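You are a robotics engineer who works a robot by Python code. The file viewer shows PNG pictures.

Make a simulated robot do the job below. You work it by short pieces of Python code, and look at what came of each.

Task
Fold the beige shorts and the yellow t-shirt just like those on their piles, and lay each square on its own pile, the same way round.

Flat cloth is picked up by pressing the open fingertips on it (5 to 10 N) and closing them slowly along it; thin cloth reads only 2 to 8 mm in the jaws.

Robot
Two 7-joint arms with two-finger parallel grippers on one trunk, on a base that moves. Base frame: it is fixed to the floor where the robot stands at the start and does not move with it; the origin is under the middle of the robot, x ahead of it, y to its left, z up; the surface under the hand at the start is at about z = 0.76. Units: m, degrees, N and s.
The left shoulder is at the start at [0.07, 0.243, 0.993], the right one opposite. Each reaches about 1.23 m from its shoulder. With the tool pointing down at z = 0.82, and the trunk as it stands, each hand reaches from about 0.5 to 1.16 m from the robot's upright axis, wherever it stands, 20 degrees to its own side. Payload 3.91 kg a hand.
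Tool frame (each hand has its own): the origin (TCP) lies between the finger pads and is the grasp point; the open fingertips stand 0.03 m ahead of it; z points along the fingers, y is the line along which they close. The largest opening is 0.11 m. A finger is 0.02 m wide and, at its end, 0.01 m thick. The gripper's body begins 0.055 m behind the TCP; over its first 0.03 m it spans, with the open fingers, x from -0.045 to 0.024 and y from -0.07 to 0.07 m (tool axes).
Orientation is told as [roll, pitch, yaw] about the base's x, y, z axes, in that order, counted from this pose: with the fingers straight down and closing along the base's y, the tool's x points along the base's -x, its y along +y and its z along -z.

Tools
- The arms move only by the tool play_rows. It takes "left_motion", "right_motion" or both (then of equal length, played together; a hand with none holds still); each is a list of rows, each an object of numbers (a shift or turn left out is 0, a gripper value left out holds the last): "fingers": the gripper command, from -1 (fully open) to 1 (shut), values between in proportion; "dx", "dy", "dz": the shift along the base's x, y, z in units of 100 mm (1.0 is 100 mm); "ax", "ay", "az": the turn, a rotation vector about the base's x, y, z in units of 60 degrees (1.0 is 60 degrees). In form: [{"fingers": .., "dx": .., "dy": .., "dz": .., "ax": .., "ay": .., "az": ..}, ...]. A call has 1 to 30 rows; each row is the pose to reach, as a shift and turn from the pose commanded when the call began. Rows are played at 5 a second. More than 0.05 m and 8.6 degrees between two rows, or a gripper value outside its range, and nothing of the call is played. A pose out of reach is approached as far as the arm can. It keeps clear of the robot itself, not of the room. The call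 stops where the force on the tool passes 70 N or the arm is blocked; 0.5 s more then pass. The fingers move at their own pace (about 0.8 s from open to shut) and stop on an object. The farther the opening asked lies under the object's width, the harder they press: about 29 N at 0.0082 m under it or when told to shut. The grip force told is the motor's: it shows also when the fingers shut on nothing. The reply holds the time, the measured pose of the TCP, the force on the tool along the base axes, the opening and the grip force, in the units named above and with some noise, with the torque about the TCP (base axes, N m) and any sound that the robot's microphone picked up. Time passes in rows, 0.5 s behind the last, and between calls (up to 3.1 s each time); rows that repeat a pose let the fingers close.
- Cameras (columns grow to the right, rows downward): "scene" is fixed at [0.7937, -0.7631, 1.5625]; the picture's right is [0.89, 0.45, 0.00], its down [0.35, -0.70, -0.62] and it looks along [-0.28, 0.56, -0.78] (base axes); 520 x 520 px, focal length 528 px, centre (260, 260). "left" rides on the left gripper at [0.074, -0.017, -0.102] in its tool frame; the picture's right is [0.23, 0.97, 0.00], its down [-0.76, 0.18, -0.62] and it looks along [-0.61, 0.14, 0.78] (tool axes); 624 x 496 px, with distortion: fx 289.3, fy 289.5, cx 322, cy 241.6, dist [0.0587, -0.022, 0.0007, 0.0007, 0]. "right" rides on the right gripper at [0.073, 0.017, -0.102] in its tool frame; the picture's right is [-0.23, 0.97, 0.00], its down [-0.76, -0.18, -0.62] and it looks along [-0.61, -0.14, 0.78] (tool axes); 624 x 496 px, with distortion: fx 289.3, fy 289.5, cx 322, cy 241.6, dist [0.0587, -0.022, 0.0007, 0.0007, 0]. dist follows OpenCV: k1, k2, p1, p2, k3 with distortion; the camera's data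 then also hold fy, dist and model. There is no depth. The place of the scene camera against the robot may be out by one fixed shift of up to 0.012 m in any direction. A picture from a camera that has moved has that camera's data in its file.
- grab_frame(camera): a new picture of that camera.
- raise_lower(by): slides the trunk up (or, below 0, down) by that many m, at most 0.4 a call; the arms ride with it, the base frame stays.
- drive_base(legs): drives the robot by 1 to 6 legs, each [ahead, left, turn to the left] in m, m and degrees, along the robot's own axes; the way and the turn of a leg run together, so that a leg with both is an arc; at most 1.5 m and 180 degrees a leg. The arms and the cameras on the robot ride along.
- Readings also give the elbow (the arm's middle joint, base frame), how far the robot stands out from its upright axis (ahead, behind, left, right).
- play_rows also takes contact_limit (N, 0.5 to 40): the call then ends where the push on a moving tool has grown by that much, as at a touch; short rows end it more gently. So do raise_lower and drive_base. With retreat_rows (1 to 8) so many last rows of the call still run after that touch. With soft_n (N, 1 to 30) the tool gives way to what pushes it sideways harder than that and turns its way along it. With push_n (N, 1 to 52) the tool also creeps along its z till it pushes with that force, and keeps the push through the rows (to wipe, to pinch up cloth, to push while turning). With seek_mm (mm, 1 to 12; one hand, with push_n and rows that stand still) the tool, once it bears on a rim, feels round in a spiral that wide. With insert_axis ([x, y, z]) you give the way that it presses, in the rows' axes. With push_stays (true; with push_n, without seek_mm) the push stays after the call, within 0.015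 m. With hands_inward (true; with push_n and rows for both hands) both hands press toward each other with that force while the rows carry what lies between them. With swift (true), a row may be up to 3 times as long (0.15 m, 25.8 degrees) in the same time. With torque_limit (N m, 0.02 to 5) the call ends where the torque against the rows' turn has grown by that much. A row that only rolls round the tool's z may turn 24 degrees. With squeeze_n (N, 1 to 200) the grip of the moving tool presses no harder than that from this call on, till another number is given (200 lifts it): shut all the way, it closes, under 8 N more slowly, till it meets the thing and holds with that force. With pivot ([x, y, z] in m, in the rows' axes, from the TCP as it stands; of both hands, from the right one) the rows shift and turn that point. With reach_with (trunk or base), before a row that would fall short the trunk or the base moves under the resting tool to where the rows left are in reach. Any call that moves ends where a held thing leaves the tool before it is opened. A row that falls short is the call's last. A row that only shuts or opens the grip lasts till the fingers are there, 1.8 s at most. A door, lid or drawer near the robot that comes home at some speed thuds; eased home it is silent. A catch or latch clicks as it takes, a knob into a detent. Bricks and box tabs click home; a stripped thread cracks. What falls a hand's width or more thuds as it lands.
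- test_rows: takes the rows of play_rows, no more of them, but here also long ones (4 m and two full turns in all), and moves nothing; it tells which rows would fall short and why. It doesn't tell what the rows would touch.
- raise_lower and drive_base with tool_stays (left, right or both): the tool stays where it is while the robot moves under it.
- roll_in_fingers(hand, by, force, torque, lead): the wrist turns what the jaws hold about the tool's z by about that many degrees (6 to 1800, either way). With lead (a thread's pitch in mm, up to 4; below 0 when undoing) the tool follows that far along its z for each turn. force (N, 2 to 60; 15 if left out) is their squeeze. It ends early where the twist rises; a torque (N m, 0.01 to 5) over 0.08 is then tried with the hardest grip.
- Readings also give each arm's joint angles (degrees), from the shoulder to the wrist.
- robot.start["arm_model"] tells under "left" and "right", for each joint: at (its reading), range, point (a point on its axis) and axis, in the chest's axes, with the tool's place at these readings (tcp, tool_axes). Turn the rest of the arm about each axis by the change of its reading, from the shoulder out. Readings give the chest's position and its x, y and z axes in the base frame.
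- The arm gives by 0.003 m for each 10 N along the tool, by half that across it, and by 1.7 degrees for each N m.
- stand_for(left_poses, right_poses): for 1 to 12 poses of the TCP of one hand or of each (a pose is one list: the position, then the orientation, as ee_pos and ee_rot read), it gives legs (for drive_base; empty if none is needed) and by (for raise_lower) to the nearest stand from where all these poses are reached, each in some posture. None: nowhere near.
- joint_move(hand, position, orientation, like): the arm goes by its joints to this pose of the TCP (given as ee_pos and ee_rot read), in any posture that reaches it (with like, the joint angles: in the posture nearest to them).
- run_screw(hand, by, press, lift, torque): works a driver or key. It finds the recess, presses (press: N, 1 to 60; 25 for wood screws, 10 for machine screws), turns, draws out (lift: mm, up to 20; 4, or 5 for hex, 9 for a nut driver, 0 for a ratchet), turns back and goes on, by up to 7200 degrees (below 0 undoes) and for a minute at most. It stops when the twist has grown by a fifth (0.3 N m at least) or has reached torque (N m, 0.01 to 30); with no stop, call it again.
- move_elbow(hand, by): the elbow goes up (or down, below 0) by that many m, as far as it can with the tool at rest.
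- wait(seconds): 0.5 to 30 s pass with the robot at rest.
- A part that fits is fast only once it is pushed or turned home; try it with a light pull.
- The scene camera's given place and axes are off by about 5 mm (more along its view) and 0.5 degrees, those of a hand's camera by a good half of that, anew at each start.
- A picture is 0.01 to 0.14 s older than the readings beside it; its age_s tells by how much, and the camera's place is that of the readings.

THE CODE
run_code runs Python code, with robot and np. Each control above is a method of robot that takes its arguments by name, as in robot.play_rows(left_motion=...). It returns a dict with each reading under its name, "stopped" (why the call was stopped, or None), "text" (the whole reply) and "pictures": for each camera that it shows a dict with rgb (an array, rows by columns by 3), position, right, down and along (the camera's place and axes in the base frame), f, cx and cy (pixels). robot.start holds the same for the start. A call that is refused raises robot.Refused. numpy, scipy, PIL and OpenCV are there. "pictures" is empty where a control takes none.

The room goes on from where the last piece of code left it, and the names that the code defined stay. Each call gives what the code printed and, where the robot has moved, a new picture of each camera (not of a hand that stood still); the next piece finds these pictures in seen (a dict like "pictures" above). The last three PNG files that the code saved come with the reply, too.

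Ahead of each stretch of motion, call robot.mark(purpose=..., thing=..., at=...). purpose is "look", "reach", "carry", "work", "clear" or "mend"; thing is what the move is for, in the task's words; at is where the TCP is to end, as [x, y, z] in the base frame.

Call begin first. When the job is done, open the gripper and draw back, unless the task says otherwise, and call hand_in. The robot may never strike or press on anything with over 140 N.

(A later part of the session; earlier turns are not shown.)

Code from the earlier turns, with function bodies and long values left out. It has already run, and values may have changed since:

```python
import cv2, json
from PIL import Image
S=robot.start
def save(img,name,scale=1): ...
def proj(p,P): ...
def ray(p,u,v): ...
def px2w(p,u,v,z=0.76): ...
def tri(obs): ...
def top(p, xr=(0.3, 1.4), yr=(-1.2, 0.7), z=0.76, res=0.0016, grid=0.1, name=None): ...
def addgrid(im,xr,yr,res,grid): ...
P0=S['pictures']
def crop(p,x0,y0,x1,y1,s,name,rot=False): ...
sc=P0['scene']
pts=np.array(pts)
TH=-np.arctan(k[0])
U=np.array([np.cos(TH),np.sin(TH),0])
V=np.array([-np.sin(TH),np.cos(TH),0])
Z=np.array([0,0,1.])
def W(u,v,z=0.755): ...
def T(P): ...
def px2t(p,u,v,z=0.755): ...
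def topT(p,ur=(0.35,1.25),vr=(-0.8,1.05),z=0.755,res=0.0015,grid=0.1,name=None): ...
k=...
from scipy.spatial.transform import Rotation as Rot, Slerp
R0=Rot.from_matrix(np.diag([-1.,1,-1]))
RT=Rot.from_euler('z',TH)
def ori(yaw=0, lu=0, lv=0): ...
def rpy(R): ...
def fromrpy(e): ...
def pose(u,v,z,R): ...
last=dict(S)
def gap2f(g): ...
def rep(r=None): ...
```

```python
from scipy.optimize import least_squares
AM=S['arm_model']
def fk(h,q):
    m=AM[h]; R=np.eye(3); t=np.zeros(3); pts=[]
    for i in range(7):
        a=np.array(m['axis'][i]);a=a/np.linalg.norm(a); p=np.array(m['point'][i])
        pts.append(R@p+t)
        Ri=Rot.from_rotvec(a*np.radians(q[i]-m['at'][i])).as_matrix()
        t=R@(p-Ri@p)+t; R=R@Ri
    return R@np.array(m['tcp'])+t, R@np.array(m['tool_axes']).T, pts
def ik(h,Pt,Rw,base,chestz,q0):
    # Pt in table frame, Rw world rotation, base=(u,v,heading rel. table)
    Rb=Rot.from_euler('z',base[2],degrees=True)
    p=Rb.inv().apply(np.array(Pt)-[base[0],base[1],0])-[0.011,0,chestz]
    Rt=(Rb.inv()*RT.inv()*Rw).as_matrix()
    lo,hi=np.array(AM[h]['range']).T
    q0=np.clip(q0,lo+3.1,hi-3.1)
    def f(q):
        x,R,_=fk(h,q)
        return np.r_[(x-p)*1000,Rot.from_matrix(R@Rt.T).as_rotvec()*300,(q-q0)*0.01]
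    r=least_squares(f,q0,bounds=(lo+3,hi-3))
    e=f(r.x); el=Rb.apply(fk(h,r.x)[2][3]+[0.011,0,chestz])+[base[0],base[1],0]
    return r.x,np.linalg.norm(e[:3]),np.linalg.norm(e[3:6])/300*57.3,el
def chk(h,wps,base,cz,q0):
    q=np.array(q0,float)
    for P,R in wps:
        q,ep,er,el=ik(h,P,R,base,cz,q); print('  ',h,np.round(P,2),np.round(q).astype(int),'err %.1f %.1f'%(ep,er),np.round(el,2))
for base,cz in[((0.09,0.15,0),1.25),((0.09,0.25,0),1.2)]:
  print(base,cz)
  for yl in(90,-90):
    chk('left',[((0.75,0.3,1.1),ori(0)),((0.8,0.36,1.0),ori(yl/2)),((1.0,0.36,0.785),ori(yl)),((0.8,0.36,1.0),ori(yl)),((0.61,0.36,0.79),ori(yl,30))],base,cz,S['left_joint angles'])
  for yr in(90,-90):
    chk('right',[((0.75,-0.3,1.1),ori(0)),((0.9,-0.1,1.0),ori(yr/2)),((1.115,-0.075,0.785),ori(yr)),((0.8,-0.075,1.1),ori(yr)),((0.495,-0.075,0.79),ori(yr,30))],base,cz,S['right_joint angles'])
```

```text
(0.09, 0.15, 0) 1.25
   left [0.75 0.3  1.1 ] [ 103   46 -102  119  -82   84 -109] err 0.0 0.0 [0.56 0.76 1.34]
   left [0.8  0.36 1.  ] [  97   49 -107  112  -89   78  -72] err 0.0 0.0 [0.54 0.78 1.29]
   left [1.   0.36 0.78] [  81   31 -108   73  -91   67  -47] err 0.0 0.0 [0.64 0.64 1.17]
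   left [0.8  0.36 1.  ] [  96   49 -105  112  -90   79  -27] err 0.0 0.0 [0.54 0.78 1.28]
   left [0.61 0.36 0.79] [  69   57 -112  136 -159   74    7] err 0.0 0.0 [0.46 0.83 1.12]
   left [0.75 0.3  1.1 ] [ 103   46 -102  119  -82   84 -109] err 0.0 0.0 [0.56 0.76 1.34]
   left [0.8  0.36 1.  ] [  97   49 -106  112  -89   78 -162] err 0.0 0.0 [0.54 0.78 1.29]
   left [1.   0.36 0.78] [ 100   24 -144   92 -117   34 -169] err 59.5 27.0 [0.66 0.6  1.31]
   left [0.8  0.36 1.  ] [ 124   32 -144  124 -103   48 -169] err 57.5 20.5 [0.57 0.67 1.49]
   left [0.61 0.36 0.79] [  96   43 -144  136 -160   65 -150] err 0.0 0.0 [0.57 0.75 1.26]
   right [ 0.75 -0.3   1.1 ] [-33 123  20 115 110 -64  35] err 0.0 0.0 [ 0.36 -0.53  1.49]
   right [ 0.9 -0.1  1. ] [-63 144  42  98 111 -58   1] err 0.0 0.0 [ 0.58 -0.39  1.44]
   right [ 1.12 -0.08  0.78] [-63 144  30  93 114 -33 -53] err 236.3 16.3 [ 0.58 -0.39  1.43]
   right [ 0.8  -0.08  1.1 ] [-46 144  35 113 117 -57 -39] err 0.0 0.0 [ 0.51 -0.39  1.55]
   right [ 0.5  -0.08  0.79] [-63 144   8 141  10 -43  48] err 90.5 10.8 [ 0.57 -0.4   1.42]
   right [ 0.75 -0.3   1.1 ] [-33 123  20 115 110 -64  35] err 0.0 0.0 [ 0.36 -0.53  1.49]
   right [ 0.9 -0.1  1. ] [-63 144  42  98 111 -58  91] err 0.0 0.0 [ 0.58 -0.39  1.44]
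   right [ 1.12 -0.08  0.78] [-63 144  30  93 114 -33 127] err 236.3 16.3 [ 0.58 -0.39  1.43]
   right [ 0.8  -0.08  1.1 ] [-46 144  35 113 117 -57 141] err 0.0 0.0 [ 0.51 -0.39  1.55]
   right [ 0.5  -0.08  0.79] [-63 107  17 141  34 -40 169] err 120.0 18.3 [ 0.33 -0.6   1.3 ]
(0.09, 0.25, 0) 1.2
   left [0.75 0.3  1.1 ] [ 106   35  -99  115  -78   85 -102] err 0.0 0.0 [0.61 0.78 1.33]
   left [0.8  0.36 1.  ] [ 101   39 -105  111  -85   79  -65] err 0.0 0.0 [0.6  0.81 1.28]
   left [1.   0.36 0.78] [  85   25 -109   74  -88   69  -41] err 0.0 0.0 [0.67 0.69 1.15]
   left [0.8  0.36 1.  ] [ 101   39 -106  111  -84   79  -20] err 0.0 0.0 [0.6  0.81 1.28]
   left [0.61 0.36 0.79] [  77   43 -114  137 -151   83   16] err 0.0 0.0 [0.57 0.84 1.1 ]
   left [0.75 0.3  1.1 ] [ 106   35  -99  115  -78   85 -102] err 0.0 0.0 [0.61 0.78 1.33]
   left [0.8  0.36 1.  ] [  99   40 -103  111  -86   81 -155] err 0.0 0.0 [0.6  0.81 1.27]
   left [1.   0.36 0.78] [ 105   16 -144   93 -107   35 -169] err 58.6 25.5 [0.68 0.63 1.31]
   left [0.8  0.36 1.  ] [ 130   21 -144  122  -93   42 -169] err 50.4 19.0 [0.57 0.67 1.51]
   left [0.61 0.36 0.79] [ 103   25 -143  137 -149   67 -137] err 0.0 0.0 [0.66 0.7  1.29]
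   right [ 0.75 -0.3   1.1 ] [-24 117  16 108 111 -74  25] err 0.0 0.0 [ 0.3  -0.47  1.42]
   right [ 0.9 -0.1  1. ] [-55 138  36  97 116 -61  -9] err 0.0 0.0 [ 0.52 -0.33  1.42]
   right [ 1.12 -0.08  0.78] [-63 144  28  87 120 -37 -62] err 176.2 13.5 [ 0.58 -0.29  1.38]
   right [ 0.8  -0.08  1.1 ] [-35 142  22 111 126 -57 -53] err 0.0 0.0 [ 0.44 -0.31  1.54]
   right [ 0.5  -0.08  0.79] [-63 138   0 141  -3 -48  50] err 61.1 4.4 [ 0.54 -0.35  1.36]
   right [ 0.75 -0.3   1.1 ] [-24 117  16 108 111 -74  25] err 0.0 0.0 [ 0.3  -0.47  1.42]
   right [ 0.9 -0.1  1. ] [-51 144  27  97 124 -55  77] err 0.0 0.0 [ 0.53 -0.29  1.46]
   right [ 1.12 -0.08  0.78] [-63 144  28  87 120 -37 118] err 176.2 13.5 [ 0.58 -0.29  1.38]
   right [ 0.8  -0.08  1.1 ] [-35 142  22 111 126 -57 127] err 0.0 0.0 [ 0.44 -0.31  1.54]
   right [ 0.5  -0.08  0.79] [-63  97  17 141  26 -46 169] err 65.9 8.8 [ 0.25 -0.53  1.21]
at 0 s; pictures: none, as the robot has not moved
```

```python
rng=np.random.default_rng(0)
base=(0.09,0.15,0);cz=1.25
lo,hi=np.array(AM['right']['range']).T
sol=[]
for i in range(40):
    q,ep,er,el=ik('right',(0.9,-0.1,1.0),ori(0),base,cz,rng.uniform(lo,hi))
    if ep<1 and er<1: sol.append(np.r_[q,el])
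for s in sorted(sol,key=lambda s:(np.sign(s[5]),s[2])): print(np.round(s[:7]).astype(int),np.round(s[7:],2))
```

```text
[  92   47 -100   98   90  -82   51] [ 0.56 -0.46  1.26]
[ 81  47 -85  98  84 -90  50] [ 0.55 -0.46  1.2 ]
[  65   44  -62   98   74 -102   48] [ 0.55 -0.44  1.1 ]
[  55   39  -47   98   65 -111   44] [ 0.54 -0.41  1.02]
[  54   38  -46   98   64 -112   44] [ 0.54 -0.4   1.02]
[  54   38  -46   98   64 -112   44] [ 0.54 -0.4   1.02]
[  54   38  -46   98   64 -112   44] [ 0.54 -0.4   1.02]
[  54   38  -46   98   64 -112   44] [ 0.54 -0.4   1.02]
[-63 144  43  98 111 -59  46] [ 0.57 -0.39  1.44]
[ 102   45 -115   98  -83   73 -130] [ 0.56 -0.45  1.33]
[  99   46 -109   98  -85   76 -129] [ 0.56 -0.45  1.3 ]
[  72   46  -73   98 -101   96 -130] [ 0.55 -0.45  1.14]
[  54   38  -46   98 -116  112 -136] [ 0.54 -0.4   1.02]
at 0 s; pictures: none, as the robot has not moved
```

```python
for z in (0.2,0.3,0.4):
    print(z,[np.round(px2w(sc,u,v,z),2) for u,v in[(150,218),(180,221),(200,230),(212,241)]])
def px2plane(p,u,v,n,c):
    o,d=ray(p,u,v); return o+d*(c-o@n)/(d@n)
print([np.round(px2plane(sc,u,v,np.array([0,1.,0]),0),2) for u,v in[(147,28),(168,85),(180,140),(189,130)]])
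r=P0['right']
for u,v in[(40,273),(20,290),(2,305),(45,280),(130,287),(2,212)]:
    o,d=ray(r,u,v); print((u,v),np.round(px2t(r,u,v),3),np.round(T(o),3),np.round(T(d),3))
im=cv2.resize(r['rgb'][180:420,0:240],None,fx=4,fy=4,interpolation=cv2.INTER_CUBIC)
save(np.clip((im.astype(float)-60)*2.5,0,255).astype(np.uint8),'a.png')
im=cv2.resize(P0['left']['rgb'][180:420,0:240],None,fx=4,fy=4,interpolation=cv2.INTER_CUBIC)
save(np.clip((im.astype(float)-90)*2,0,255).astype(np.uint8),'b.png')
```

```text
0.2 [array([-0.13,  0.21,  0.2 ]), array([-0.02,  0.24,  0.2 ]), array([0.06, 0.24, 0.2 ]), array([0.12, 0.21, 0.2 ])]
0.3 [array([-0.06,  0.14,  0.3 ]), array([0.04, 0.17, 0.3 ]), array([0.12, 0.16, 0.3 ]), array([0.17, 0.14, 0.3 ])]
0.4 [array([0.01, 0.07, 0.4 ]), array([0.1, 0.1, 0.4]), array([0.17, 0.09, 0.4 ]), array([0.22, 0.07, 0.4 ])]
[array([0.18, 0.  , 1.06]), array([0.2 , 0.  , 0.95]), array([0.21, 0.  , 0.81]), array([0.24, 0.  , 0.85])]
(40, 273) [ 1.132 -0.697  0.755] [ 0.725 -0.281  1.109] [ 0.597 -0.611 -0.52 ]
(20, 290) [ 1.181 -0.749  0.755] [ 0.725 -0.281  1.109] [ 0.613 -0.63  -0.477]
(2, 305) [ 1.227 -0.8    0.755] [ 0.725 -0.281  1.109] [ 0.624 -0.646 -0.44 ]
(45, 280) [ 1.149 -0.696  0.755] [ 0.725 -0.281  1.109] [ 0.613 -0.601 -0.512]
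(130, 287) [ 1.15  -0.563  0.755] [ 0.725 -0.281  1.109] [ 0.684 -0.454 -0.57 ]
(2, 212) [ 1.012 -0.695  0.755] [ 0.725 -0.281  1.109] [ 0.465 -0.673 -0.575]
at 0 s; pictures: a.png, b.png
```

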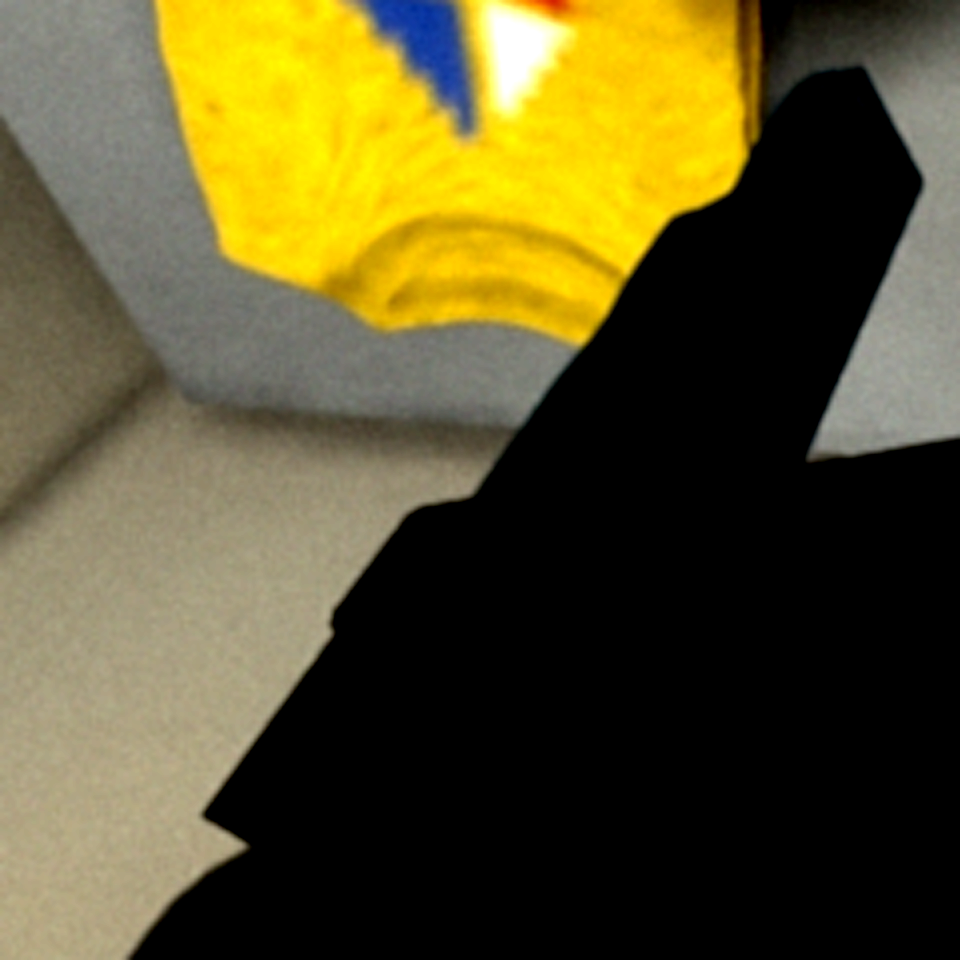

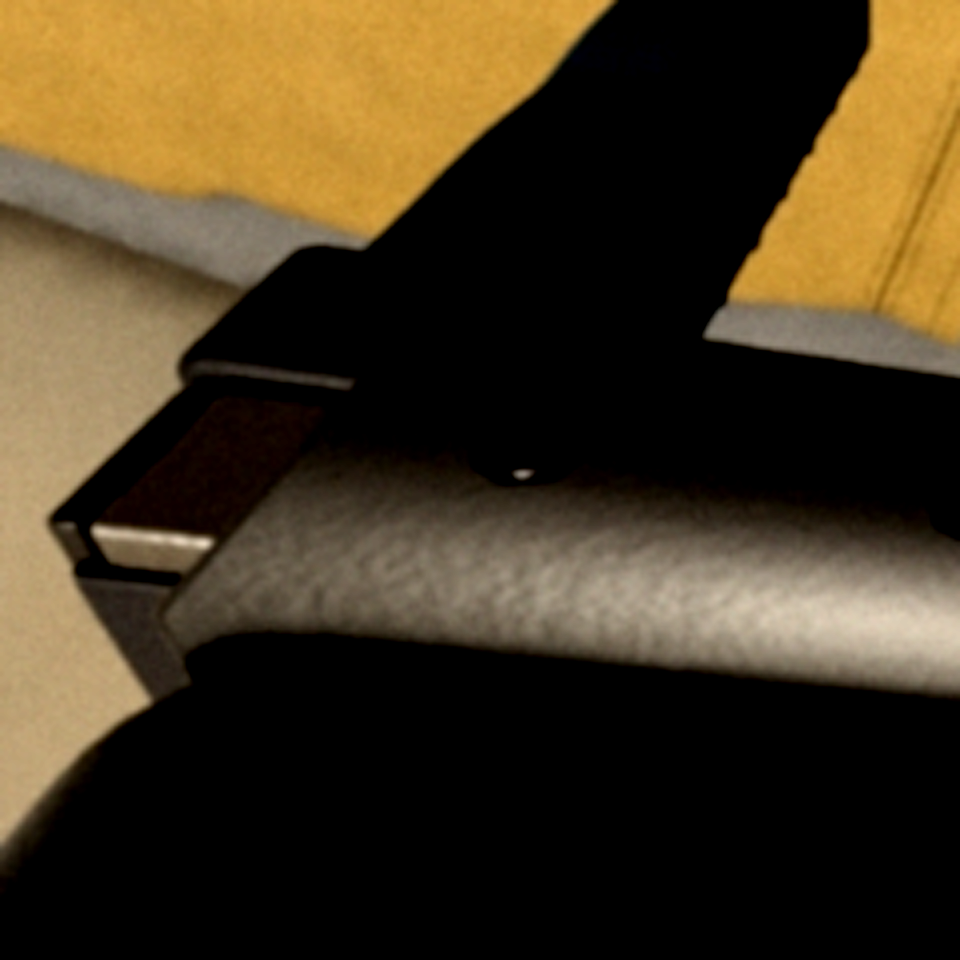

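```python
for base,cz in[((0.02,0.15,0),1.22)]:
  print(base,cz)
  chk('left',[((0.75,0.3,1.2),ori(0)),((0.75,0.5,1.1),ori(90)),((0.61,0.36,0.785),ori(90)),((0.53,0.36,0.80),ori(90)),((0.72,0.36,1.0),ori(90)),((0.92,0.36,0.81),ori(90,-15)),
     ((0.75,0.105,0.9),ori(180)),((0.75,0.105,0.79),ori(180)),((0.75,0.3,1.1),ori(135)),((0.9,0.85,1.1),ori(90)),((0.61,0.85,0.82),ori(90,30))],base,cz,S['left_joint angles'])
  for q0 in([85,47,-90,98,86,-86,51],[85,47,-90,98,-94,86,-130]):
   for yr in (90,-90):
    print(yr)
    chk('right',[((0.6,-0.1,1.0),ori(yr/2)),((0.495,-0.075,0.785),ori(yr)),((0.415,-0.075,0.80),ori(yr)),((0.72,-0.075,1.1),ori(yr)),((1.03,-0.075,0.81),ori(yr,-15))],base,cz,q0)
```

```text
(0.02, 0.15, 0) 1.22
   left [0.75 0.3  1.2 ] [ 110   42  -98  106  -74   92 -117] err 0.0 0.0 [0.49 0.73 1.36]
   left [0.75 0.5  1.1 ] [ 108   59 -106  108  -81   87  -43] err 0.0 0.0 [0.39 0.84 1.31]
   left [0.61 0.36 0.78] [  84   51 -114  122 -109   69  -15] err 0.0 0.0 [0.46 0.79 1.17]
   left [0.53 0.36 0.8 ] [  83   55 -115  132 -113   71   -8] err 0.0 0.0 [0.43 0.82 1.17]
   left [0.72 0.36 1.  ] [  96   50 -102  114  -89   82  -26] err 0.0 0.0 [0.47 0.79 1.26]
   left [0.92 0.36 0.81] [  81   30 -102   68  -81   85  -53] err 0.0 0.0 [0.58 0.63 1.14]
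   left [0.75 0.1  0.9 ] [ 83  24 -95  99 -98  83  76] err 0.0 0.0 [0.6  0.58 1.15]
   left [0.75 0.1  0.79] [  77   22  -99   95 -104   77   75] err 0.0 0.0 [0.59 0.57 1.1 ]
   left [0.75 0.3  1.1 ] [ 93  43 -87 109 -86  95  21] err 0.0 0.0 [0.51 0.74 1.25]
   left [0.9  0.85 1.1 ] [ 94  59 -89  62 -90  95 -87] err 0.0 0.0 [0.4  0.84 1.24]
   left [0.61 0.85 0.82] [  81   95 -109  109 -113   36  -65] err 0.0 0.0 [0.08 0.94 1.21]
90
   right [ 0.6 -0.1  1. ] [ 86  62 -90 130  87 -88  23] err 0.0 0.0 [ 0.38 -0.55  1.21]
   right [ 0.5  -0.08  0.78] [  73   60 -107  135   61  -75  -10] err 0.0 0.0 [ 0.38 -0.54  1.13]
   right [ 0.42 -0.08  0.8 ] [   3   45  -31  141   44 -112  -33] err 17.0 1.7 [ 0.15 -0.46  0.83]
   right [ 0.72 -0.08  1.1 ] [  69   47  -56  114   84 -112  -28] err 0.0 0.0 [ 0.47 -0.47  1.11]
   right [ 1.03 -0.08  0.81] [ 71  15 -70  36  72 -98 -71] err 0.0 0.0 [ 0.6  -0.2   1.06]
-90
   right [ 0.6 -0.1  1. ] [ 85  62 -89 130  87 -89 113] err 0.0 0.0 [ 0.38 -0.55  1.2 ]
   right [ 0.5  -0.08  0.78] [ 63  61 -95 135  60 -79 167] err 0.0 0.0 [ 0.36 -0.54  1.09]
   right [ 0.42 -0.08  0.8 ] [   3   45  -31  141   44 -112  147] err 17.0 1.7 [ 0.15 -0.46  0.83]
   right [ 0.72 -0.08  1.1 ] [  69   47  -56  114   84 -112  152] err 0.0 0.0 [ 0.47 -0.47  1.11]
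   right [ 1.03 -0.08  0.81] [ 71  15 -70  36  72 -98 109] err 0.0 0.0 [ 0.6  -0.2   1.06]
90
   right [ 0.6 -0.1  1. ] [  86   62  -90  130  -93   88 -157] err 0.0 0.0 [ 0.38 -0.55  1.21]
   right [ 0.5  -0.08  0.78] [ 103   44 -144  136 -121   54 -169] err 13.1 3.6 [ 0.49 -0.45  1.29]
   right [ 0.42 -0.08  0.8 ] [ 101   47 -144  141 -122   57 -169] err 19.9 1.6 [ 0.48 -0.47  1.27]
   right [ 0.72 -0.08  1.1 ] [ 136   35 -144  128  -96   51 -169] err 75.6 26.0 [ 0.43 -0.38  1.53]
   right [ 1.03 -0.08  0.81] [ 102   23 -144   87 -109   33 -169] err 104.7 45.8 [ 0.59 -0.28  1.31]
-90
   right [ 0.6 -0.1  1. ] [ 85  62 -89 130 -93  89 -67] err 0.0 0.0 [ 0.38 -0.55  1.2 ]
   right [ 0.5  -0.08  0.78] [  63   61  -95  135 -120   79  -13] err 0.0 0.0 [ 0.36 -0.54  1.09]
   right [ 0.42 -0.08  0.8 ] [   4   46  -32  141 -135  111  -32] err 17.1 1.7 [ 0.16 -0.46  0.83]
   right [ 0.72 -0.08  1.1 ] [ 69  47 -56 114 -96 112 -28] err 0.0 0.0 [ 0.47 -0.47  1.11]
   right [ 1.03 -0.08  0.81] [  71   15  -70   36 -108   98  -71] err 0.0 0.0 [ 0.6  -0.2   1.06]
at 0 s; pictures: none, as the robot has not moved
```

```python
def upd(r):
    global last
    last=r; return r
def leg_to(u,v,head=0):
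    b=last['robot x, y, heading']; th=np.radians(b[2]); dth=TH+np.radians(head)-th
    d=W(u,v)[:2]-np.array(b[:2]); a=th+dth/2
    s=np.sinc(dth/2/np.pi)
    return [float((np.cos(a)*d[0]+np.sin(a)*d[1])/s),float((-np.sin(a)*d[0]+np.cos(a)*d[1])/s),float(np.degrees(dth))]
def mark(purpose,thing,u,v,z): robot.mark(purpose=purpose,thing=thing,at=[float(x) for x in W(u,v,z)])
lg=leg_to(0.02,0.15); print(lg)
mark('reach','beige shorts',0.75,0.24,1.375)
r=upd(robot.drive_base(legs=[lg])); rep(); P1=r['pictures']; print(P1.keys())
r=upd(robot.raise_lower(by=0.29)); rep()
```

```text
[0.049416496899331294, 0.14752680280462485, -20.763636413810662]
t 1.4 stopped None
left T [0.758  0.2407 1.0742] rpyT [ 0.1  0.2 -0.4] F [ 0.2  0.2 -0.2] gap 0.1099 grip 0.1 q [115.8, 35.5, -93.6, 100.1, -67.6, 97.5, -114.6] elb [0.51 0.68 1.19]
right T [ 0.673  -0.3867  1.0061] rpyT [ 0.1  0.1 -0.4] F [0.1 0.4 0.1] gap 0.1099 grip 0.1 q [-15.3, 118.9, 18.6, 107.3, 116.9, -82.7, 24.3] elb [ 0.19 -0.56  1.25]
base T [0.022 0.155] head -0.6 chest z 0.9927 out [0.79, 0.27, 0.61, 0.81]
dict_keys([])
t 5.5 stopped None
left T [0.7577 0.2394 1.364 ] rpyT [ 0.1  0.1 -0.3] F [-0.  -0.2 -0.3] gap 0.1099 grip 0.0 q [115.8, 35.8, -93.7, 100.4, -67.6, 97.3, -114.6] elb [0.51 0.68 1.48]
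right T [ 0.6731 -0.3878  1.2947] rpyT [ 0.1  0.1 -0.4] F [-0.2 -0.3 -0.2] gap 0.1099 grip 0.1 q [-15.1, 119.0, 18.5, 107.7, 116.9, -82.6, 24.6] elb [ 0.19 -0.56  1.54]
base T [0.025 0.154] head -0.2 chest z 1.2823 out [0.79, 0.27, 0.61, 0.81]
at 6 s; pictures: scene, right, left
```

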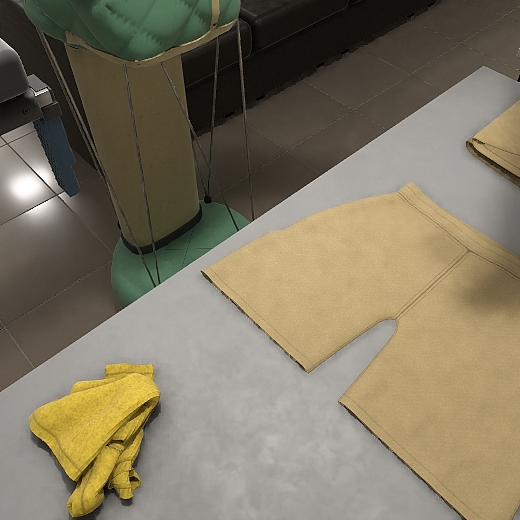

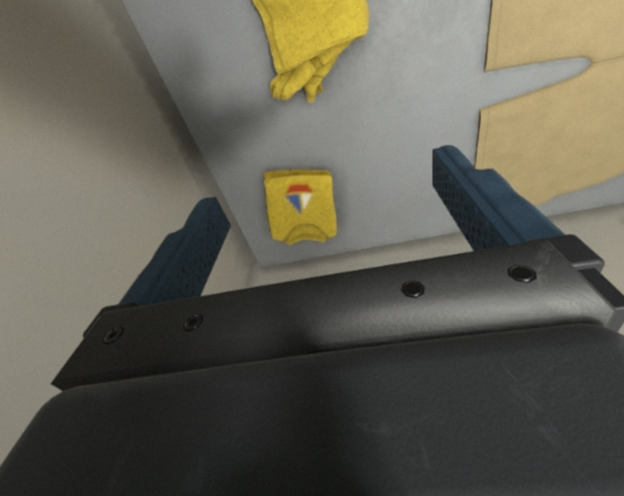

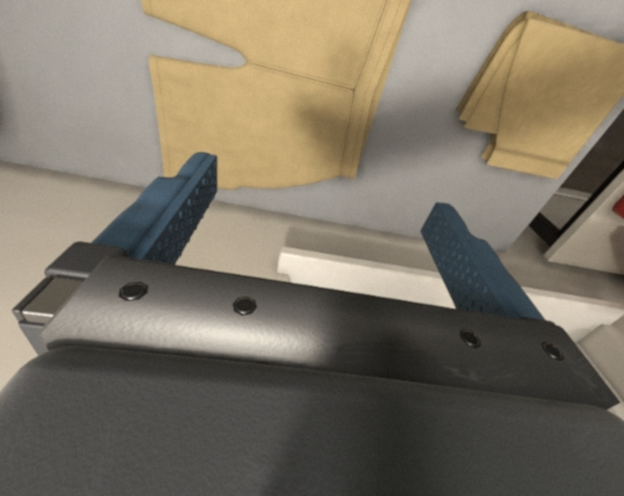

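```python
P1=dict(seen)
def avg_frames(cam,n=6):
    fr=[robot.grab_frame(camera=cam)['pictures'][cam] for i in range(n)]
    p=dict(fr[-1]); p['rgb']=np.round(np.mean([f['rgb'].astype(float) for f in fr],0)).astype(np.uint8); return p
for c in('left','right','scene'): P1[c]=avg_frames(c)
crop(P1['left'],440,0,624,200,5,'a.png')
topT(P1['left'],(0.5,1.0),(0.5,1.0),z=0.78,res=0.0005,grid=0.05,name='b.png')
topT(P1['scene'],(0.4,1.15),(-0.6,0.9),z=0.757,res=0.0012,grid=0.05,name='c.png')
```

```text
at 6 s; pictures: a.png, b.png, c.png
```

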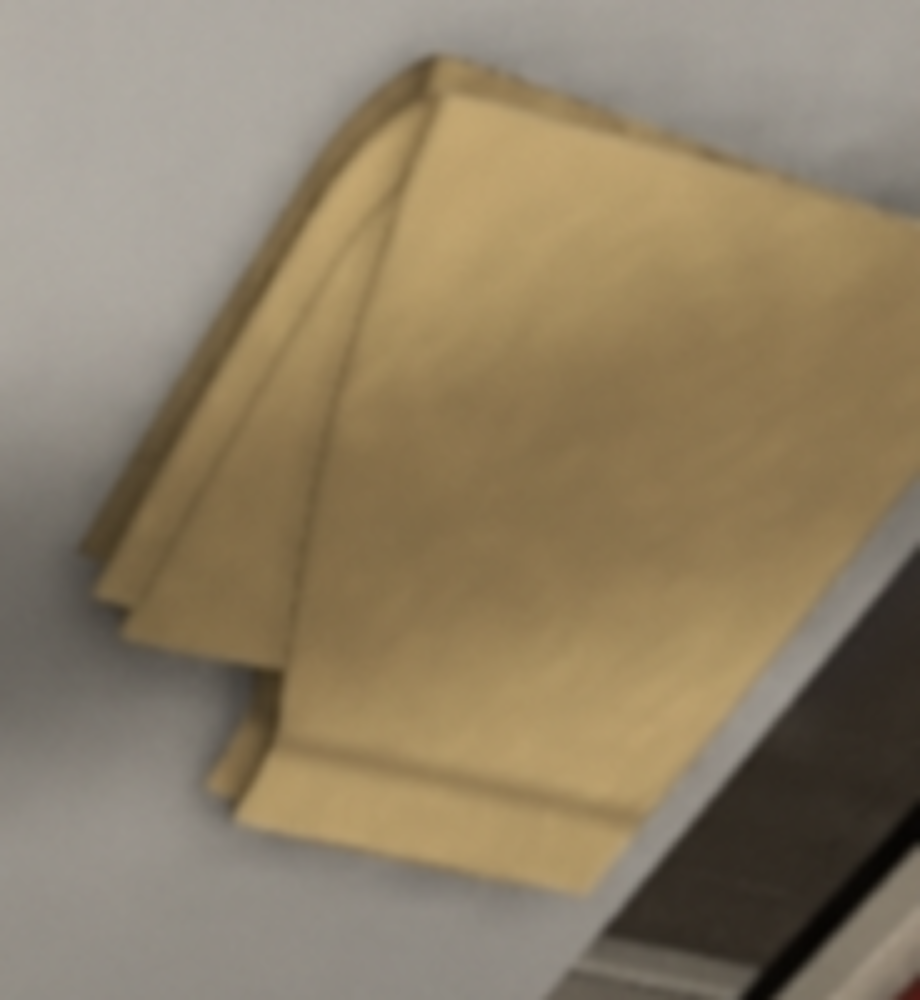

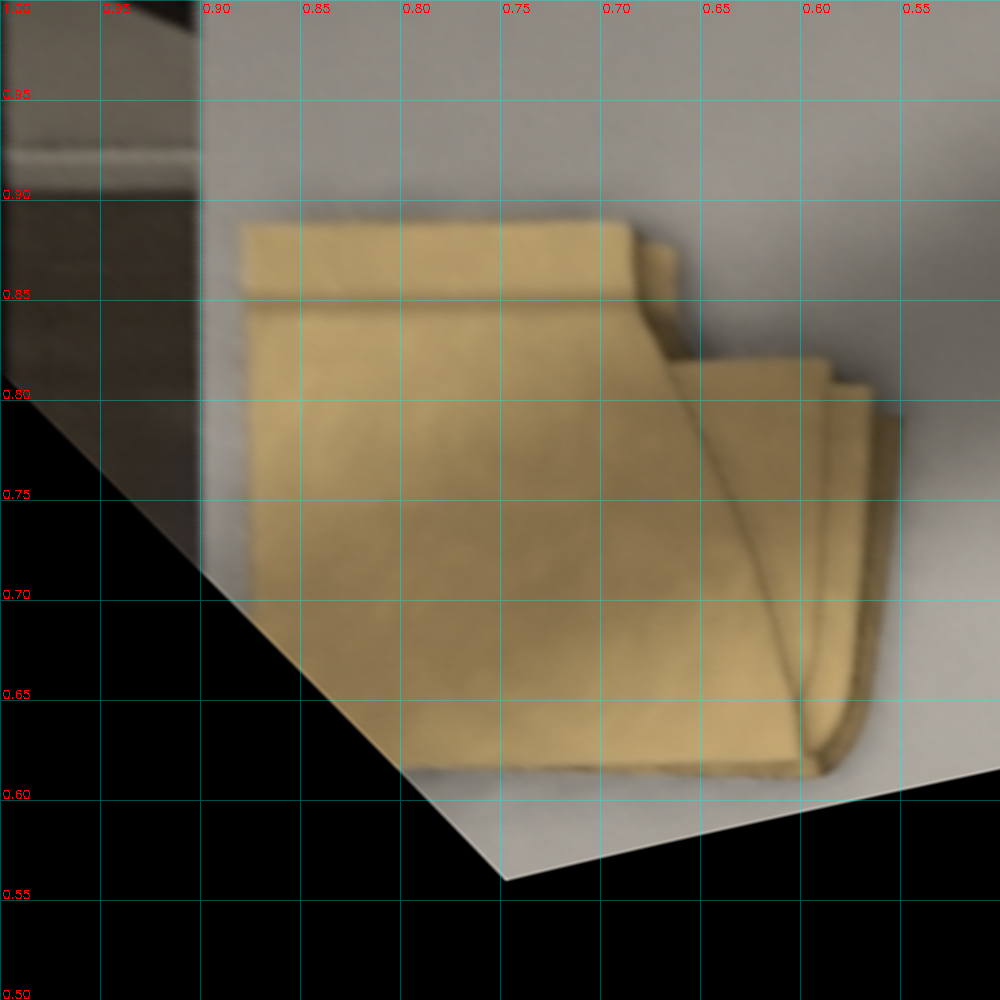

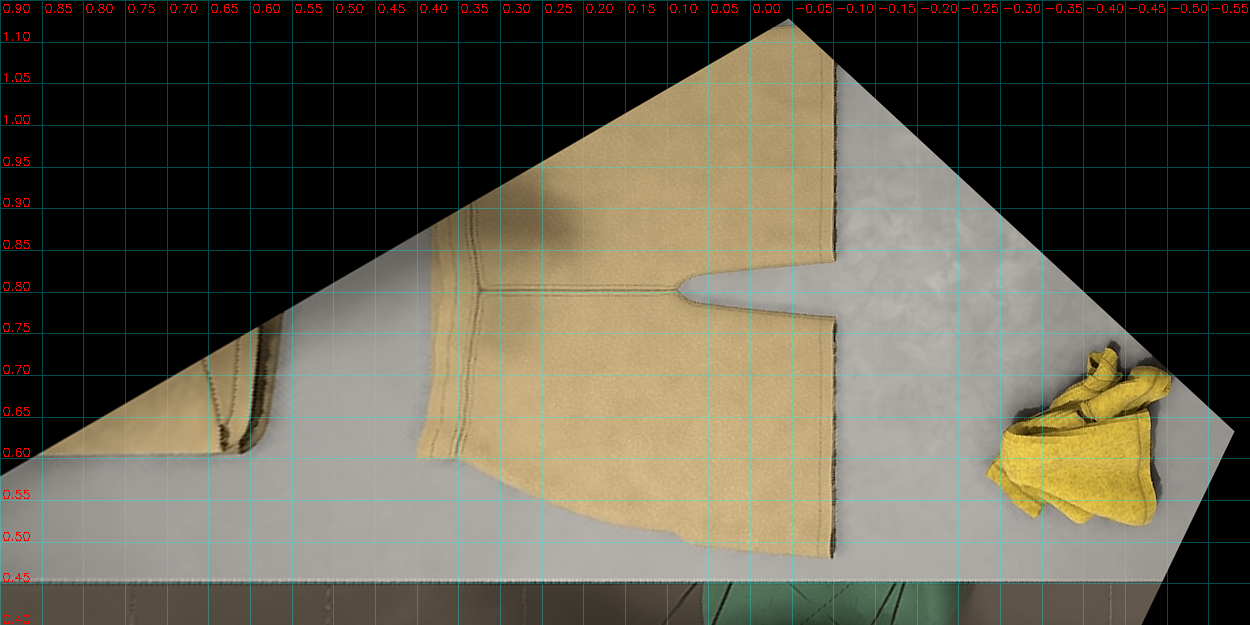

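```python
def triT(obs):
    X,e=tri(obs); return np.round(T(X),4),np.round(e,1).tolist()
L0,L1=P0['left'],P1['left']
for n,a,b in[('inner hem',(384,254),(464.4,127)),('outer hem',(379,245),(459,119.4)),('low hem',(379.4,233.4),(456,110)),('waist top',(398,298),(487,164.4)),('waist low',(394.6,287.4),(481.4,157)),('near right',(482,174.4),(528.4,19.2)),('crotch',(80,66),(246,64)),('waist mid',(255.5,167.5),(354.5,89))]:
    print(n,triT([(L0,*a),(L1,*b)]))
print(triT([(L0,482,174.4),(L1,528.4,19.2),(sc,472.8,138.1)]))
print('near left',px2t(L0,360+1122/5,145+548/5,0.78),'far left',px2t(L1,440+588/5,895/5,0.78))
crop(P1['right'],180,140,380,300,6,'a.png')
crop(P1['left'],250,160,624,420,3,'b.png')
topT(P1['right'],(0.8,1.2),(-0.75,-0.35),z=0.78,res=0.0005,grid=0.05,name='c.png')
```

```text
inner hem (array([0.8217, 0.5945, 0.7709]), [[-0.9, -0.3], [0.9, -0.1]])
outer hem (array([0.8091, 0.572 , 0.773 ]), [[-0.5, -0.2], [0.5, -0.0]])
low hem (array([0.7938, 0.5608, 0.763 ]), [[-0.9, -0.3], [0.9, -0.1]])
waist top (array([0.8878, 0.687 , 0.7851]), [[-0.8, -0.2], [0.8, -0.1]])
waist low (array([0.8775, 0.6718, 0.7719]), [[-0.8, -0.2], [0.8, -0.1]])
near right (array([0.6212, 0.5992, 0.7845]), [[-1.6, 0.2], [1.3, -0.7]])
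crotch (array([0.8098, 0.0893, 0.7533]), [[0.7, 1.0], [-0.3, -0.5]])
waist mid (array([0.802 , 0.3235, 0.7653]), [[-0.1, -0.1], [0.1, 0.1]])
(array([0.6215, 0.6032, 0.7786]), [[-1.7, -0.1], [1.3, -0.1], [-0.3, -0.1]])
near left [0.62112832 0.88058205 0.78      ] far left [0.88825414 0.88177842 0.78      ]
at 6 s; pictures: a.png, b.png, c.png
```

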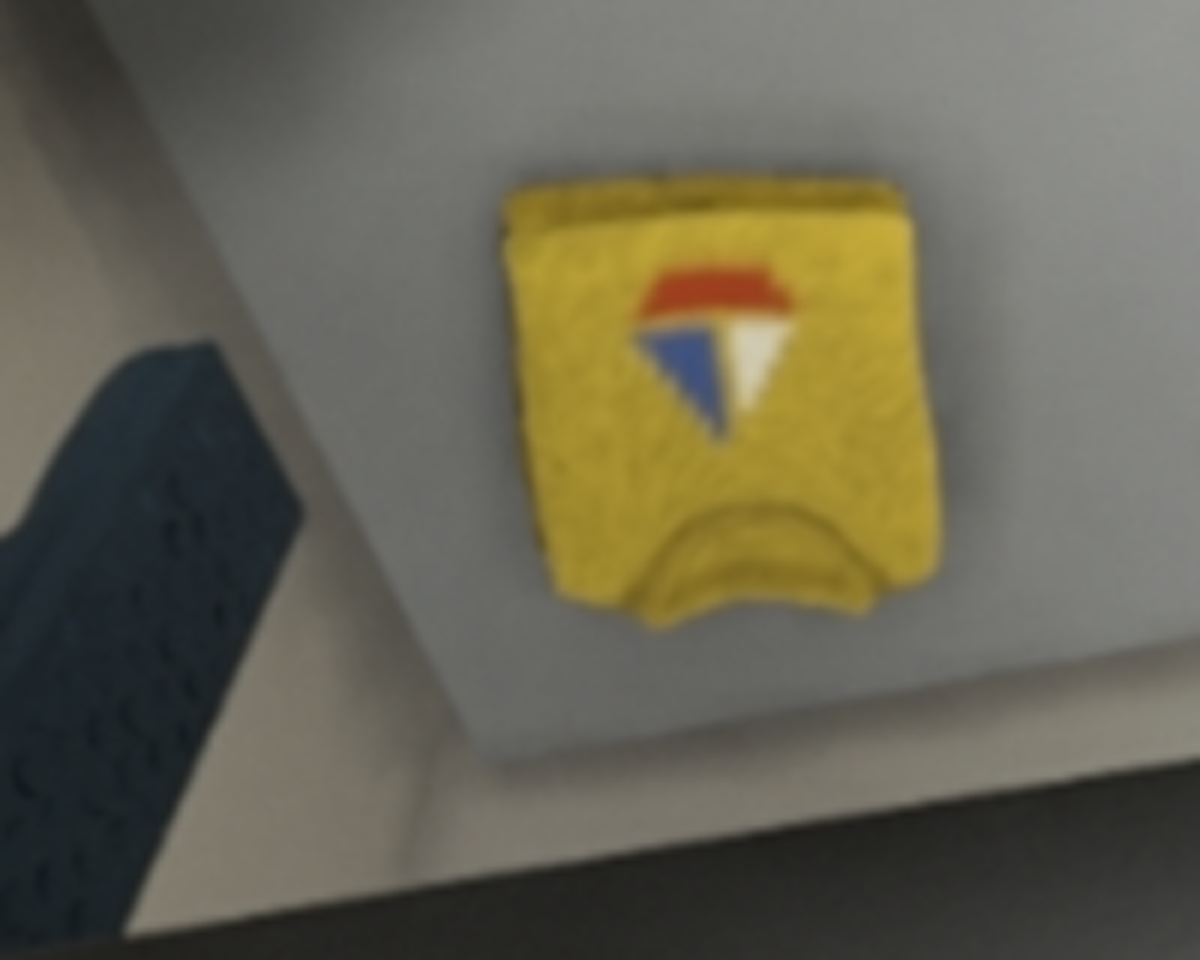

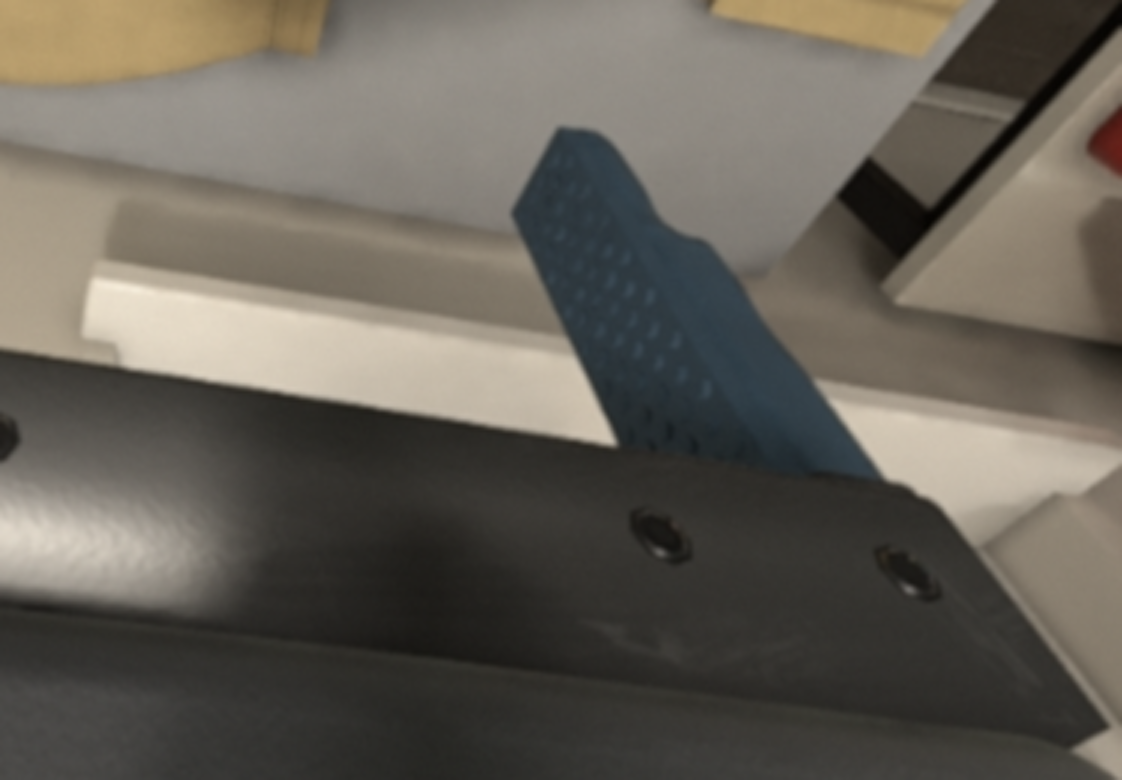

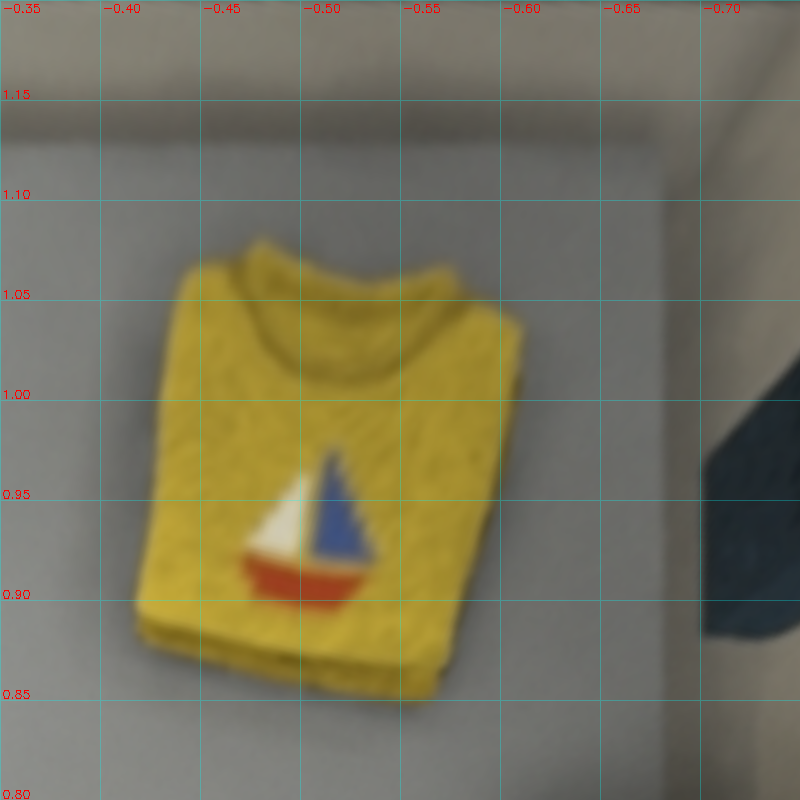

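```python
def hray(p,u,v):
    o,d=ray(p,u,v); o=T(o);d=T(d); return o[:2],d[:2]/np.linalg.norm(d[:2])
for a,b in[((39,276),(252,263.7)),((2,307),(247.5,285.8)),((20,291),(250,274))]:
    o1,d1=hray(P0['right'],*a);o2,d2=hray(P1['right'],*b)
    s=np.linalg.solve(np.c_[d1,-d2],o2-o1); print(o1+d1*s[0])
for uw in(1.16,1.18,1.2):
    q=T(px2plane(L1,250+85/3,160+337/3,U,uw)); f=T(px2plane(L1,250+93/3,160+276/3,Z,q[2])); print('sill',np.round(q,3),np.round(f,3))
print('cabinet corner',[np.round(px2t(L1,250+893/3,160+300/3,z),2) for z in(0.5,0.6,0.7,0.8)])
# motion helpers
def curpose(h,r=None):
    r=r or last; return T(r[h+'_ee_pos']),fromrpy(r[h+'_ee_rot'])
def rows_from(h,Ps,Rs,Gs=None,start=None):
    p0,r0=start or curpose(h); rows=[]
    for i in range(len(Ps)):
        d=(W(*Ps[i])-W(*p0))*10; a=np.degrees((Rs[i]*r0.inv()).as_rotvec())/60
        row=dict(dx=d[0],dy=d[1],dz=d[2],ax=a[0],ay=a[1],az=a[2])
        if Gs is not None and Gs[i] is not None: row['fingers']=gap2f(Gs[i])
        rows.append({k:round(float(v),5) for k,v in row.items()})
    return rows
rep()
for yr in(90,-90):
    t=robot.test_rows(right_motion=rows_from('right',[(0.6,-0.2,1.1),(0.495,-0.075,0.85),(0.42,-0.075,0.82),(0.72,-0.075,1.1),(1.03,-0.075,0.81)],[ori(yr/2)]+[ori(yr)]*4)); print(t['text'])
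t=robot.test_rows(left_motion=rows_from('left',[(0.7,0.3,1.1),(0.61,0.36,0.85),(0.53,0.36,0.82),(0.72,0.36,1.0),(0.92,0.36,0.81)],[ori(45)]+[ori(90)]*4)); print(t['text'])
```

```text
[ 1.18569601 -0.74809959]
[ 1.15634456 -0.72381815]
[ 1.16600622 -0.73242493]
sill [1.16  0.23  0.994] [1.098 0.228 0.994]
sill [1.18  0.231 0.974] [1.116 0.228 0.974]
sill [1.2   0.231 0.955] [1.133 0.228 0.955]
cabinet corner [array([1.32, 1.38, 0.5 ]), array([1.25, 1.26, 0.6 ]), array([1.19, 1.14, 0.7 ]), array([1.12, 1.02, 0.8 ])]
t 5.5 stopped None
left T [0.7577 0.2394 1.364 ] rpyT [ 0.1  0.1 -0.3] F [-0.  -0.2 -0.3] gap 0.1099 grip 0.0 q [115.8, 35.8, -93.7, 100.4, -67.6, 97.3, -114.6] elb [0.51 0.68 1.48]
right T [ 0.6731 -0.3878  1.2947] rpyT [ 0.1  0.1 -0.4] F [-0.2 -0.3 -0.2] gap 0.1099 grip 0.1 q [-15.1, 119.0, 18.5, 107.7, 116.9, -82.6, 24.6] elb [ 0.19 -0.56  1.54]
base T [0.025 0.154] head -0.2 chest z 1.2823 out [0.79, 0.27, 0.61, 0.81]
right hand would fall short: row 3, 5 (row 3: joint 1, 2 at its end (1 is at the shoulder); short by 0.067 m and 0.0 degrees; another posture of the arm reaches the last pose; with reach_with the robot looks for a place from which the rows are in reach)
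right hand would fall short: row 2, 3, 4, 5 (row 2: joint 1, 7 at its end (1 is at the shoulder); short by 0.039 m and 6.0 degrees; another posture of the arm reaches the last pose; with reach_with the robot looks for a place from which the rows are in reach)
every row is in reach
at 6 s; pictures: scene
```

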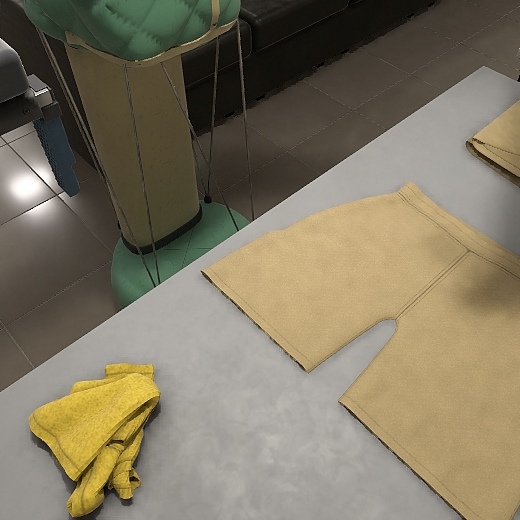

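```python
for base,cz in[((0.03,0.35,0),1.282)]:
  print(base,cz)
  chk('left',[((0.75,0.44,1.36),ori(0)),((0.63,0.365,0.785),ori(90)),((0.56,0.365,0.80),ori(90)),((0.72,0.36,1.0),ori(90)),((0.92,0.36,0.81),ori(90,-15)),
     ((0.76,0.105,0.9),ori(180)),((0.76,0.105,0.79),ori(180)),((0.75,0.3,1.1),ori(135)),((0.9,0.85,1.1),ori(90)),((0.61,0.85,0.82),ori(90,30))],base,cz,S['left_joint angles'])
  chk('right',[((0.51,-0.078,0.88),ori(90)),((0.51,-0.078,0.785),ori(90)),((0.43,-0.078,0.80),ori(90)),((0.72,-0.078,1.1),ori(90)),((1.03,-0.078,0.81),ori(90,-0)),
     ((0.99,0.105,0.9),ori(180)),((0.99,0.105,0.79),ori(180)),((0.9,0.3,1.1),ori(135)),((0.9,0.62,1.1),ori(90)),((0.61,0.62,0.82),ori(90,30))],base,cz,[85,47,-90,98,86,-86,51])
```

```text
(0.03, 0.35, 0) 1.282
   left [0.75 0.44 1.36] [ 115   36  -94  101  -68   97 -114] err 0.0 0.0 [0.52 0.88 1.48]
   left [0.63 0.36 0.78] [  68   31 -101  111 -115   77   -6] err 0.0 0.0 [0.55 0.84 1.1 ]
   left [0.56 0.36 0.8 ] [  68   32 -102  119 -118   80    2] err 0.0 0.0 [0.54 0.85 1.1 ]
   left [0.72 0.36 1.  ] [ 81  31 -90 109 -99  89 -12] err 0.0 0.0 [0.58 0.84 1.21]
   left [0.92 0.36 0.81] [ 71  14 -90  59 -93  88 -45] err 0.0 0.0 [0.61 0.69 1.11]
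   left [0.76 0.1  0.9 ] [  65    2  -79   80 -116   95   75] err 0.0 0.0 [0.6  0.58 1.06]
   left [0.76 0.1  0.79] [  60    1  -83   74 -120   88   72] err 0.0 0.0 [0.58 0.57 1.02]
   left [0.75 0.3  1.1 ] [  76   22  -73  102 -100  104   32] err 0.0 0.0 [0.61 0.76 1.17]
   left [0.9  0.85 1.1 ] [ 77  55 -70  81 -98  98 -66] err 0.0 0.0 [0.43 1.02 1.22]
   left [0.61 0.85 0.82] [  50   84  -86  122 -144   44  -28] err 0.0 0.0 [0.18 1.13 1.22]
   right [ 0.51 -0.08  0.88] [  75   83 -104  131   69  -70  -38] err 0.0 0.0 [ 0.2  -0.42  1.25]
   right [ 0.51 -0.08  0.78] [  68   78 -108  125   62  -62  -35] err 0.0 0.0 [ 0.23 -0.41  1.22]
   right [ 0.43 -0.08  0.8 ] [  66   85 -109  134   56  -62  -32] err 0.0 0.0 [ 0.17 -0.43  1.24]
   right [ 0.72 -0.08  1.1 ] [ 91  70 -91 112  91 -90 -48] err 0.0 0.0 [ 0.32 -0.38  1.29]
   right [ 1.03 -0.08  0.81] [ 74  33 -93  46  89 -72 -77] err 0.0 0.0 [ 0.56 -0.15  1.15]
   right [0.99 0.1  0.9 ] [  80   32  -95   67   87  -77 -144] err 0.0 0.0 [ 0.57 -0.15  1.2 ]
   right [0.99 0.1  0.79] [  74   29  -96   60   85  -71 -147] err 0.0 0.0 [ 0.57 -0.12  1.15]
   right [0.9 0.3 1.1] [ 92  27 -93  85  92 -88 -77] err 0.0 0.0 [ 0.6 -0.1  1.3]
   right [0.9  0.62 1.1 ] [ 92  -5 -93  58  93 -89 -27] err 0.0 0.0 [0.64 0.19 1.3 ]
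   right [0.61 0.62 0.82] [  74   -1 -109  101   42  -85   22] err 0.0 0.0 [0.62 0.15 1.12]
at 6 s; pictures: none, as the robot has not moved
```

```python
lg=leg_to(0.03,0.345); lg[2]=0.0; print(lg)
mark('reach','beige shorts',0.76,0.43,1.364)
r=upd(robot.drive_base(legs=[lg])); rep()
```

```text
[0.004649447447915117, 0.19099536727299418, 0.0]
t 7.6 stopped None
left T [0.7634 0.433  1.3643] rpyT [-0.   0.1 -0.3] F [ 0.3 -0.1  0.1] gap 0.1099 grip 0.1 q [115.9, 35.9, -93.6, 100.5, -67.6, 97.3, -114.6] elb [0.52 0.87 1.48]
right T [ 0.6793 -0.1947  1.2968] rpyT [-0.1  0.1 -0.3] F [0.1 0.  0.1] gap 0.1099 grip 0.2 q [-15.1, 119.1, 18.5, 107.7, 116.9, -82.6, 24.6] elb [ 0.2  -0.37  1.54]
base T [0.028 0.344] head -0.2 chest z 1.2824 out [0.79, 0.27, 0.61, 0.81]
at 8 s; pictures: scene, right, left
```

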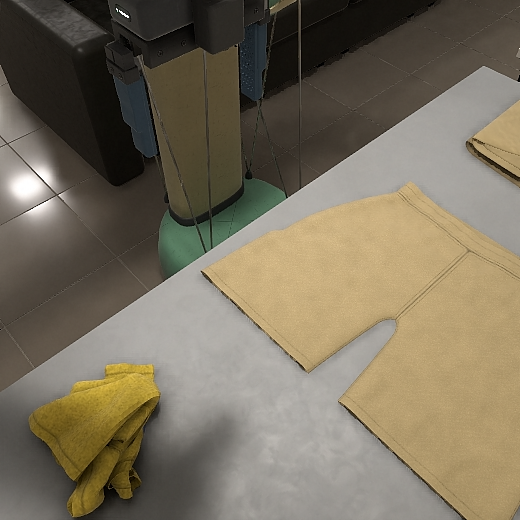

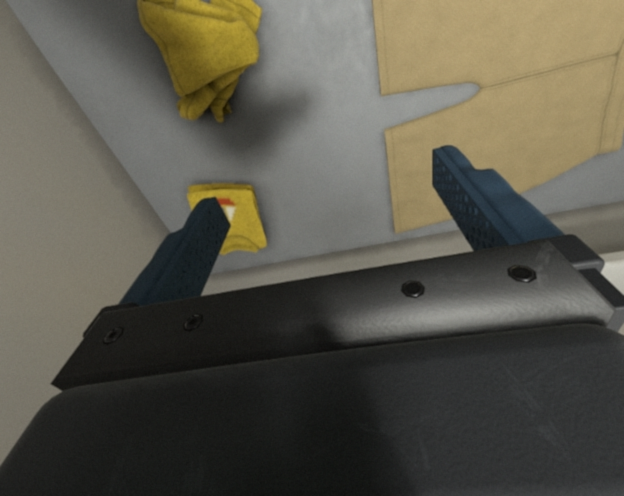

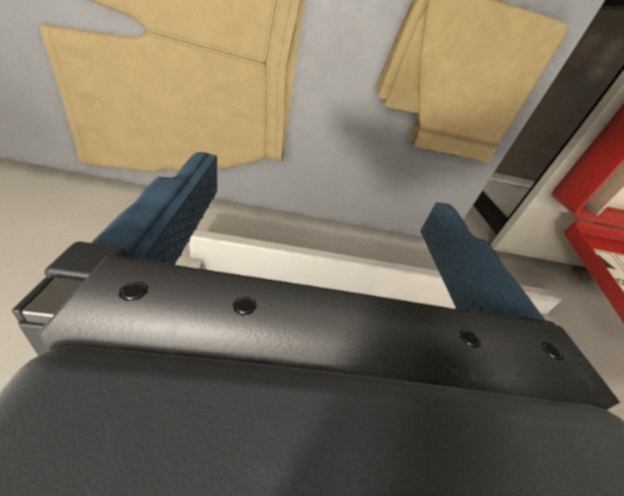

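```python
P2=dict(seen)
q,ep,er,el=ik('right',(0.51,-0.078,0.92),ori(90),(0.028,0.344,0),1.282,[88,72,-116,131,70,-62,-30]); print(q,ep,el)
mark('reach','beige shorts',0.51,-0.078,0.92)
ps=pose(0.51,-0.078,0.92,ori(90))
try:
    r=upd(robot.joint_move(hand='right',position=ps[:3],orientation=ps[3:],like=[float(x) for x in q])); rep()
except robot.Refused as e: print('refused',e)
```

```text
[  90.68433694   83.81474071 -115.44253073  133.48729888   72.92344192
  -72.43747085  -37.72194334] 0.00034557421260241535 [ 0.19275482 -0.43021537  1.27097867]
t 16.0 stopped None
left T [0.7634 0.4299 1.3643] rpyT [ 0.1  0.1 -0.4] F [ 0.  -0.1 -0.2] gap 0.1099 grip 0.1 q [115.9, 35.8, -93.8, 100.3, -67.5, 97.3, -114.7] elb [0.52 0.87 1.48]
right T [ 0.51   -0.078   0.9199] rpyT [ 0.1 -0.3 89.9] F [0.  0.2 0.1] gap 0.1099 grip 0.1 q [94.4, 83.5, -118.2, 134.6, 73.0, -72.5, -36.7] elb [ 0.19 -0.43  1.27]
base T [0.028 0.344] head -0.3 chest z 1.2818 out [0.79, 0.27, 0.61, 0.86]
at 16 s; pictures: scene, right
```

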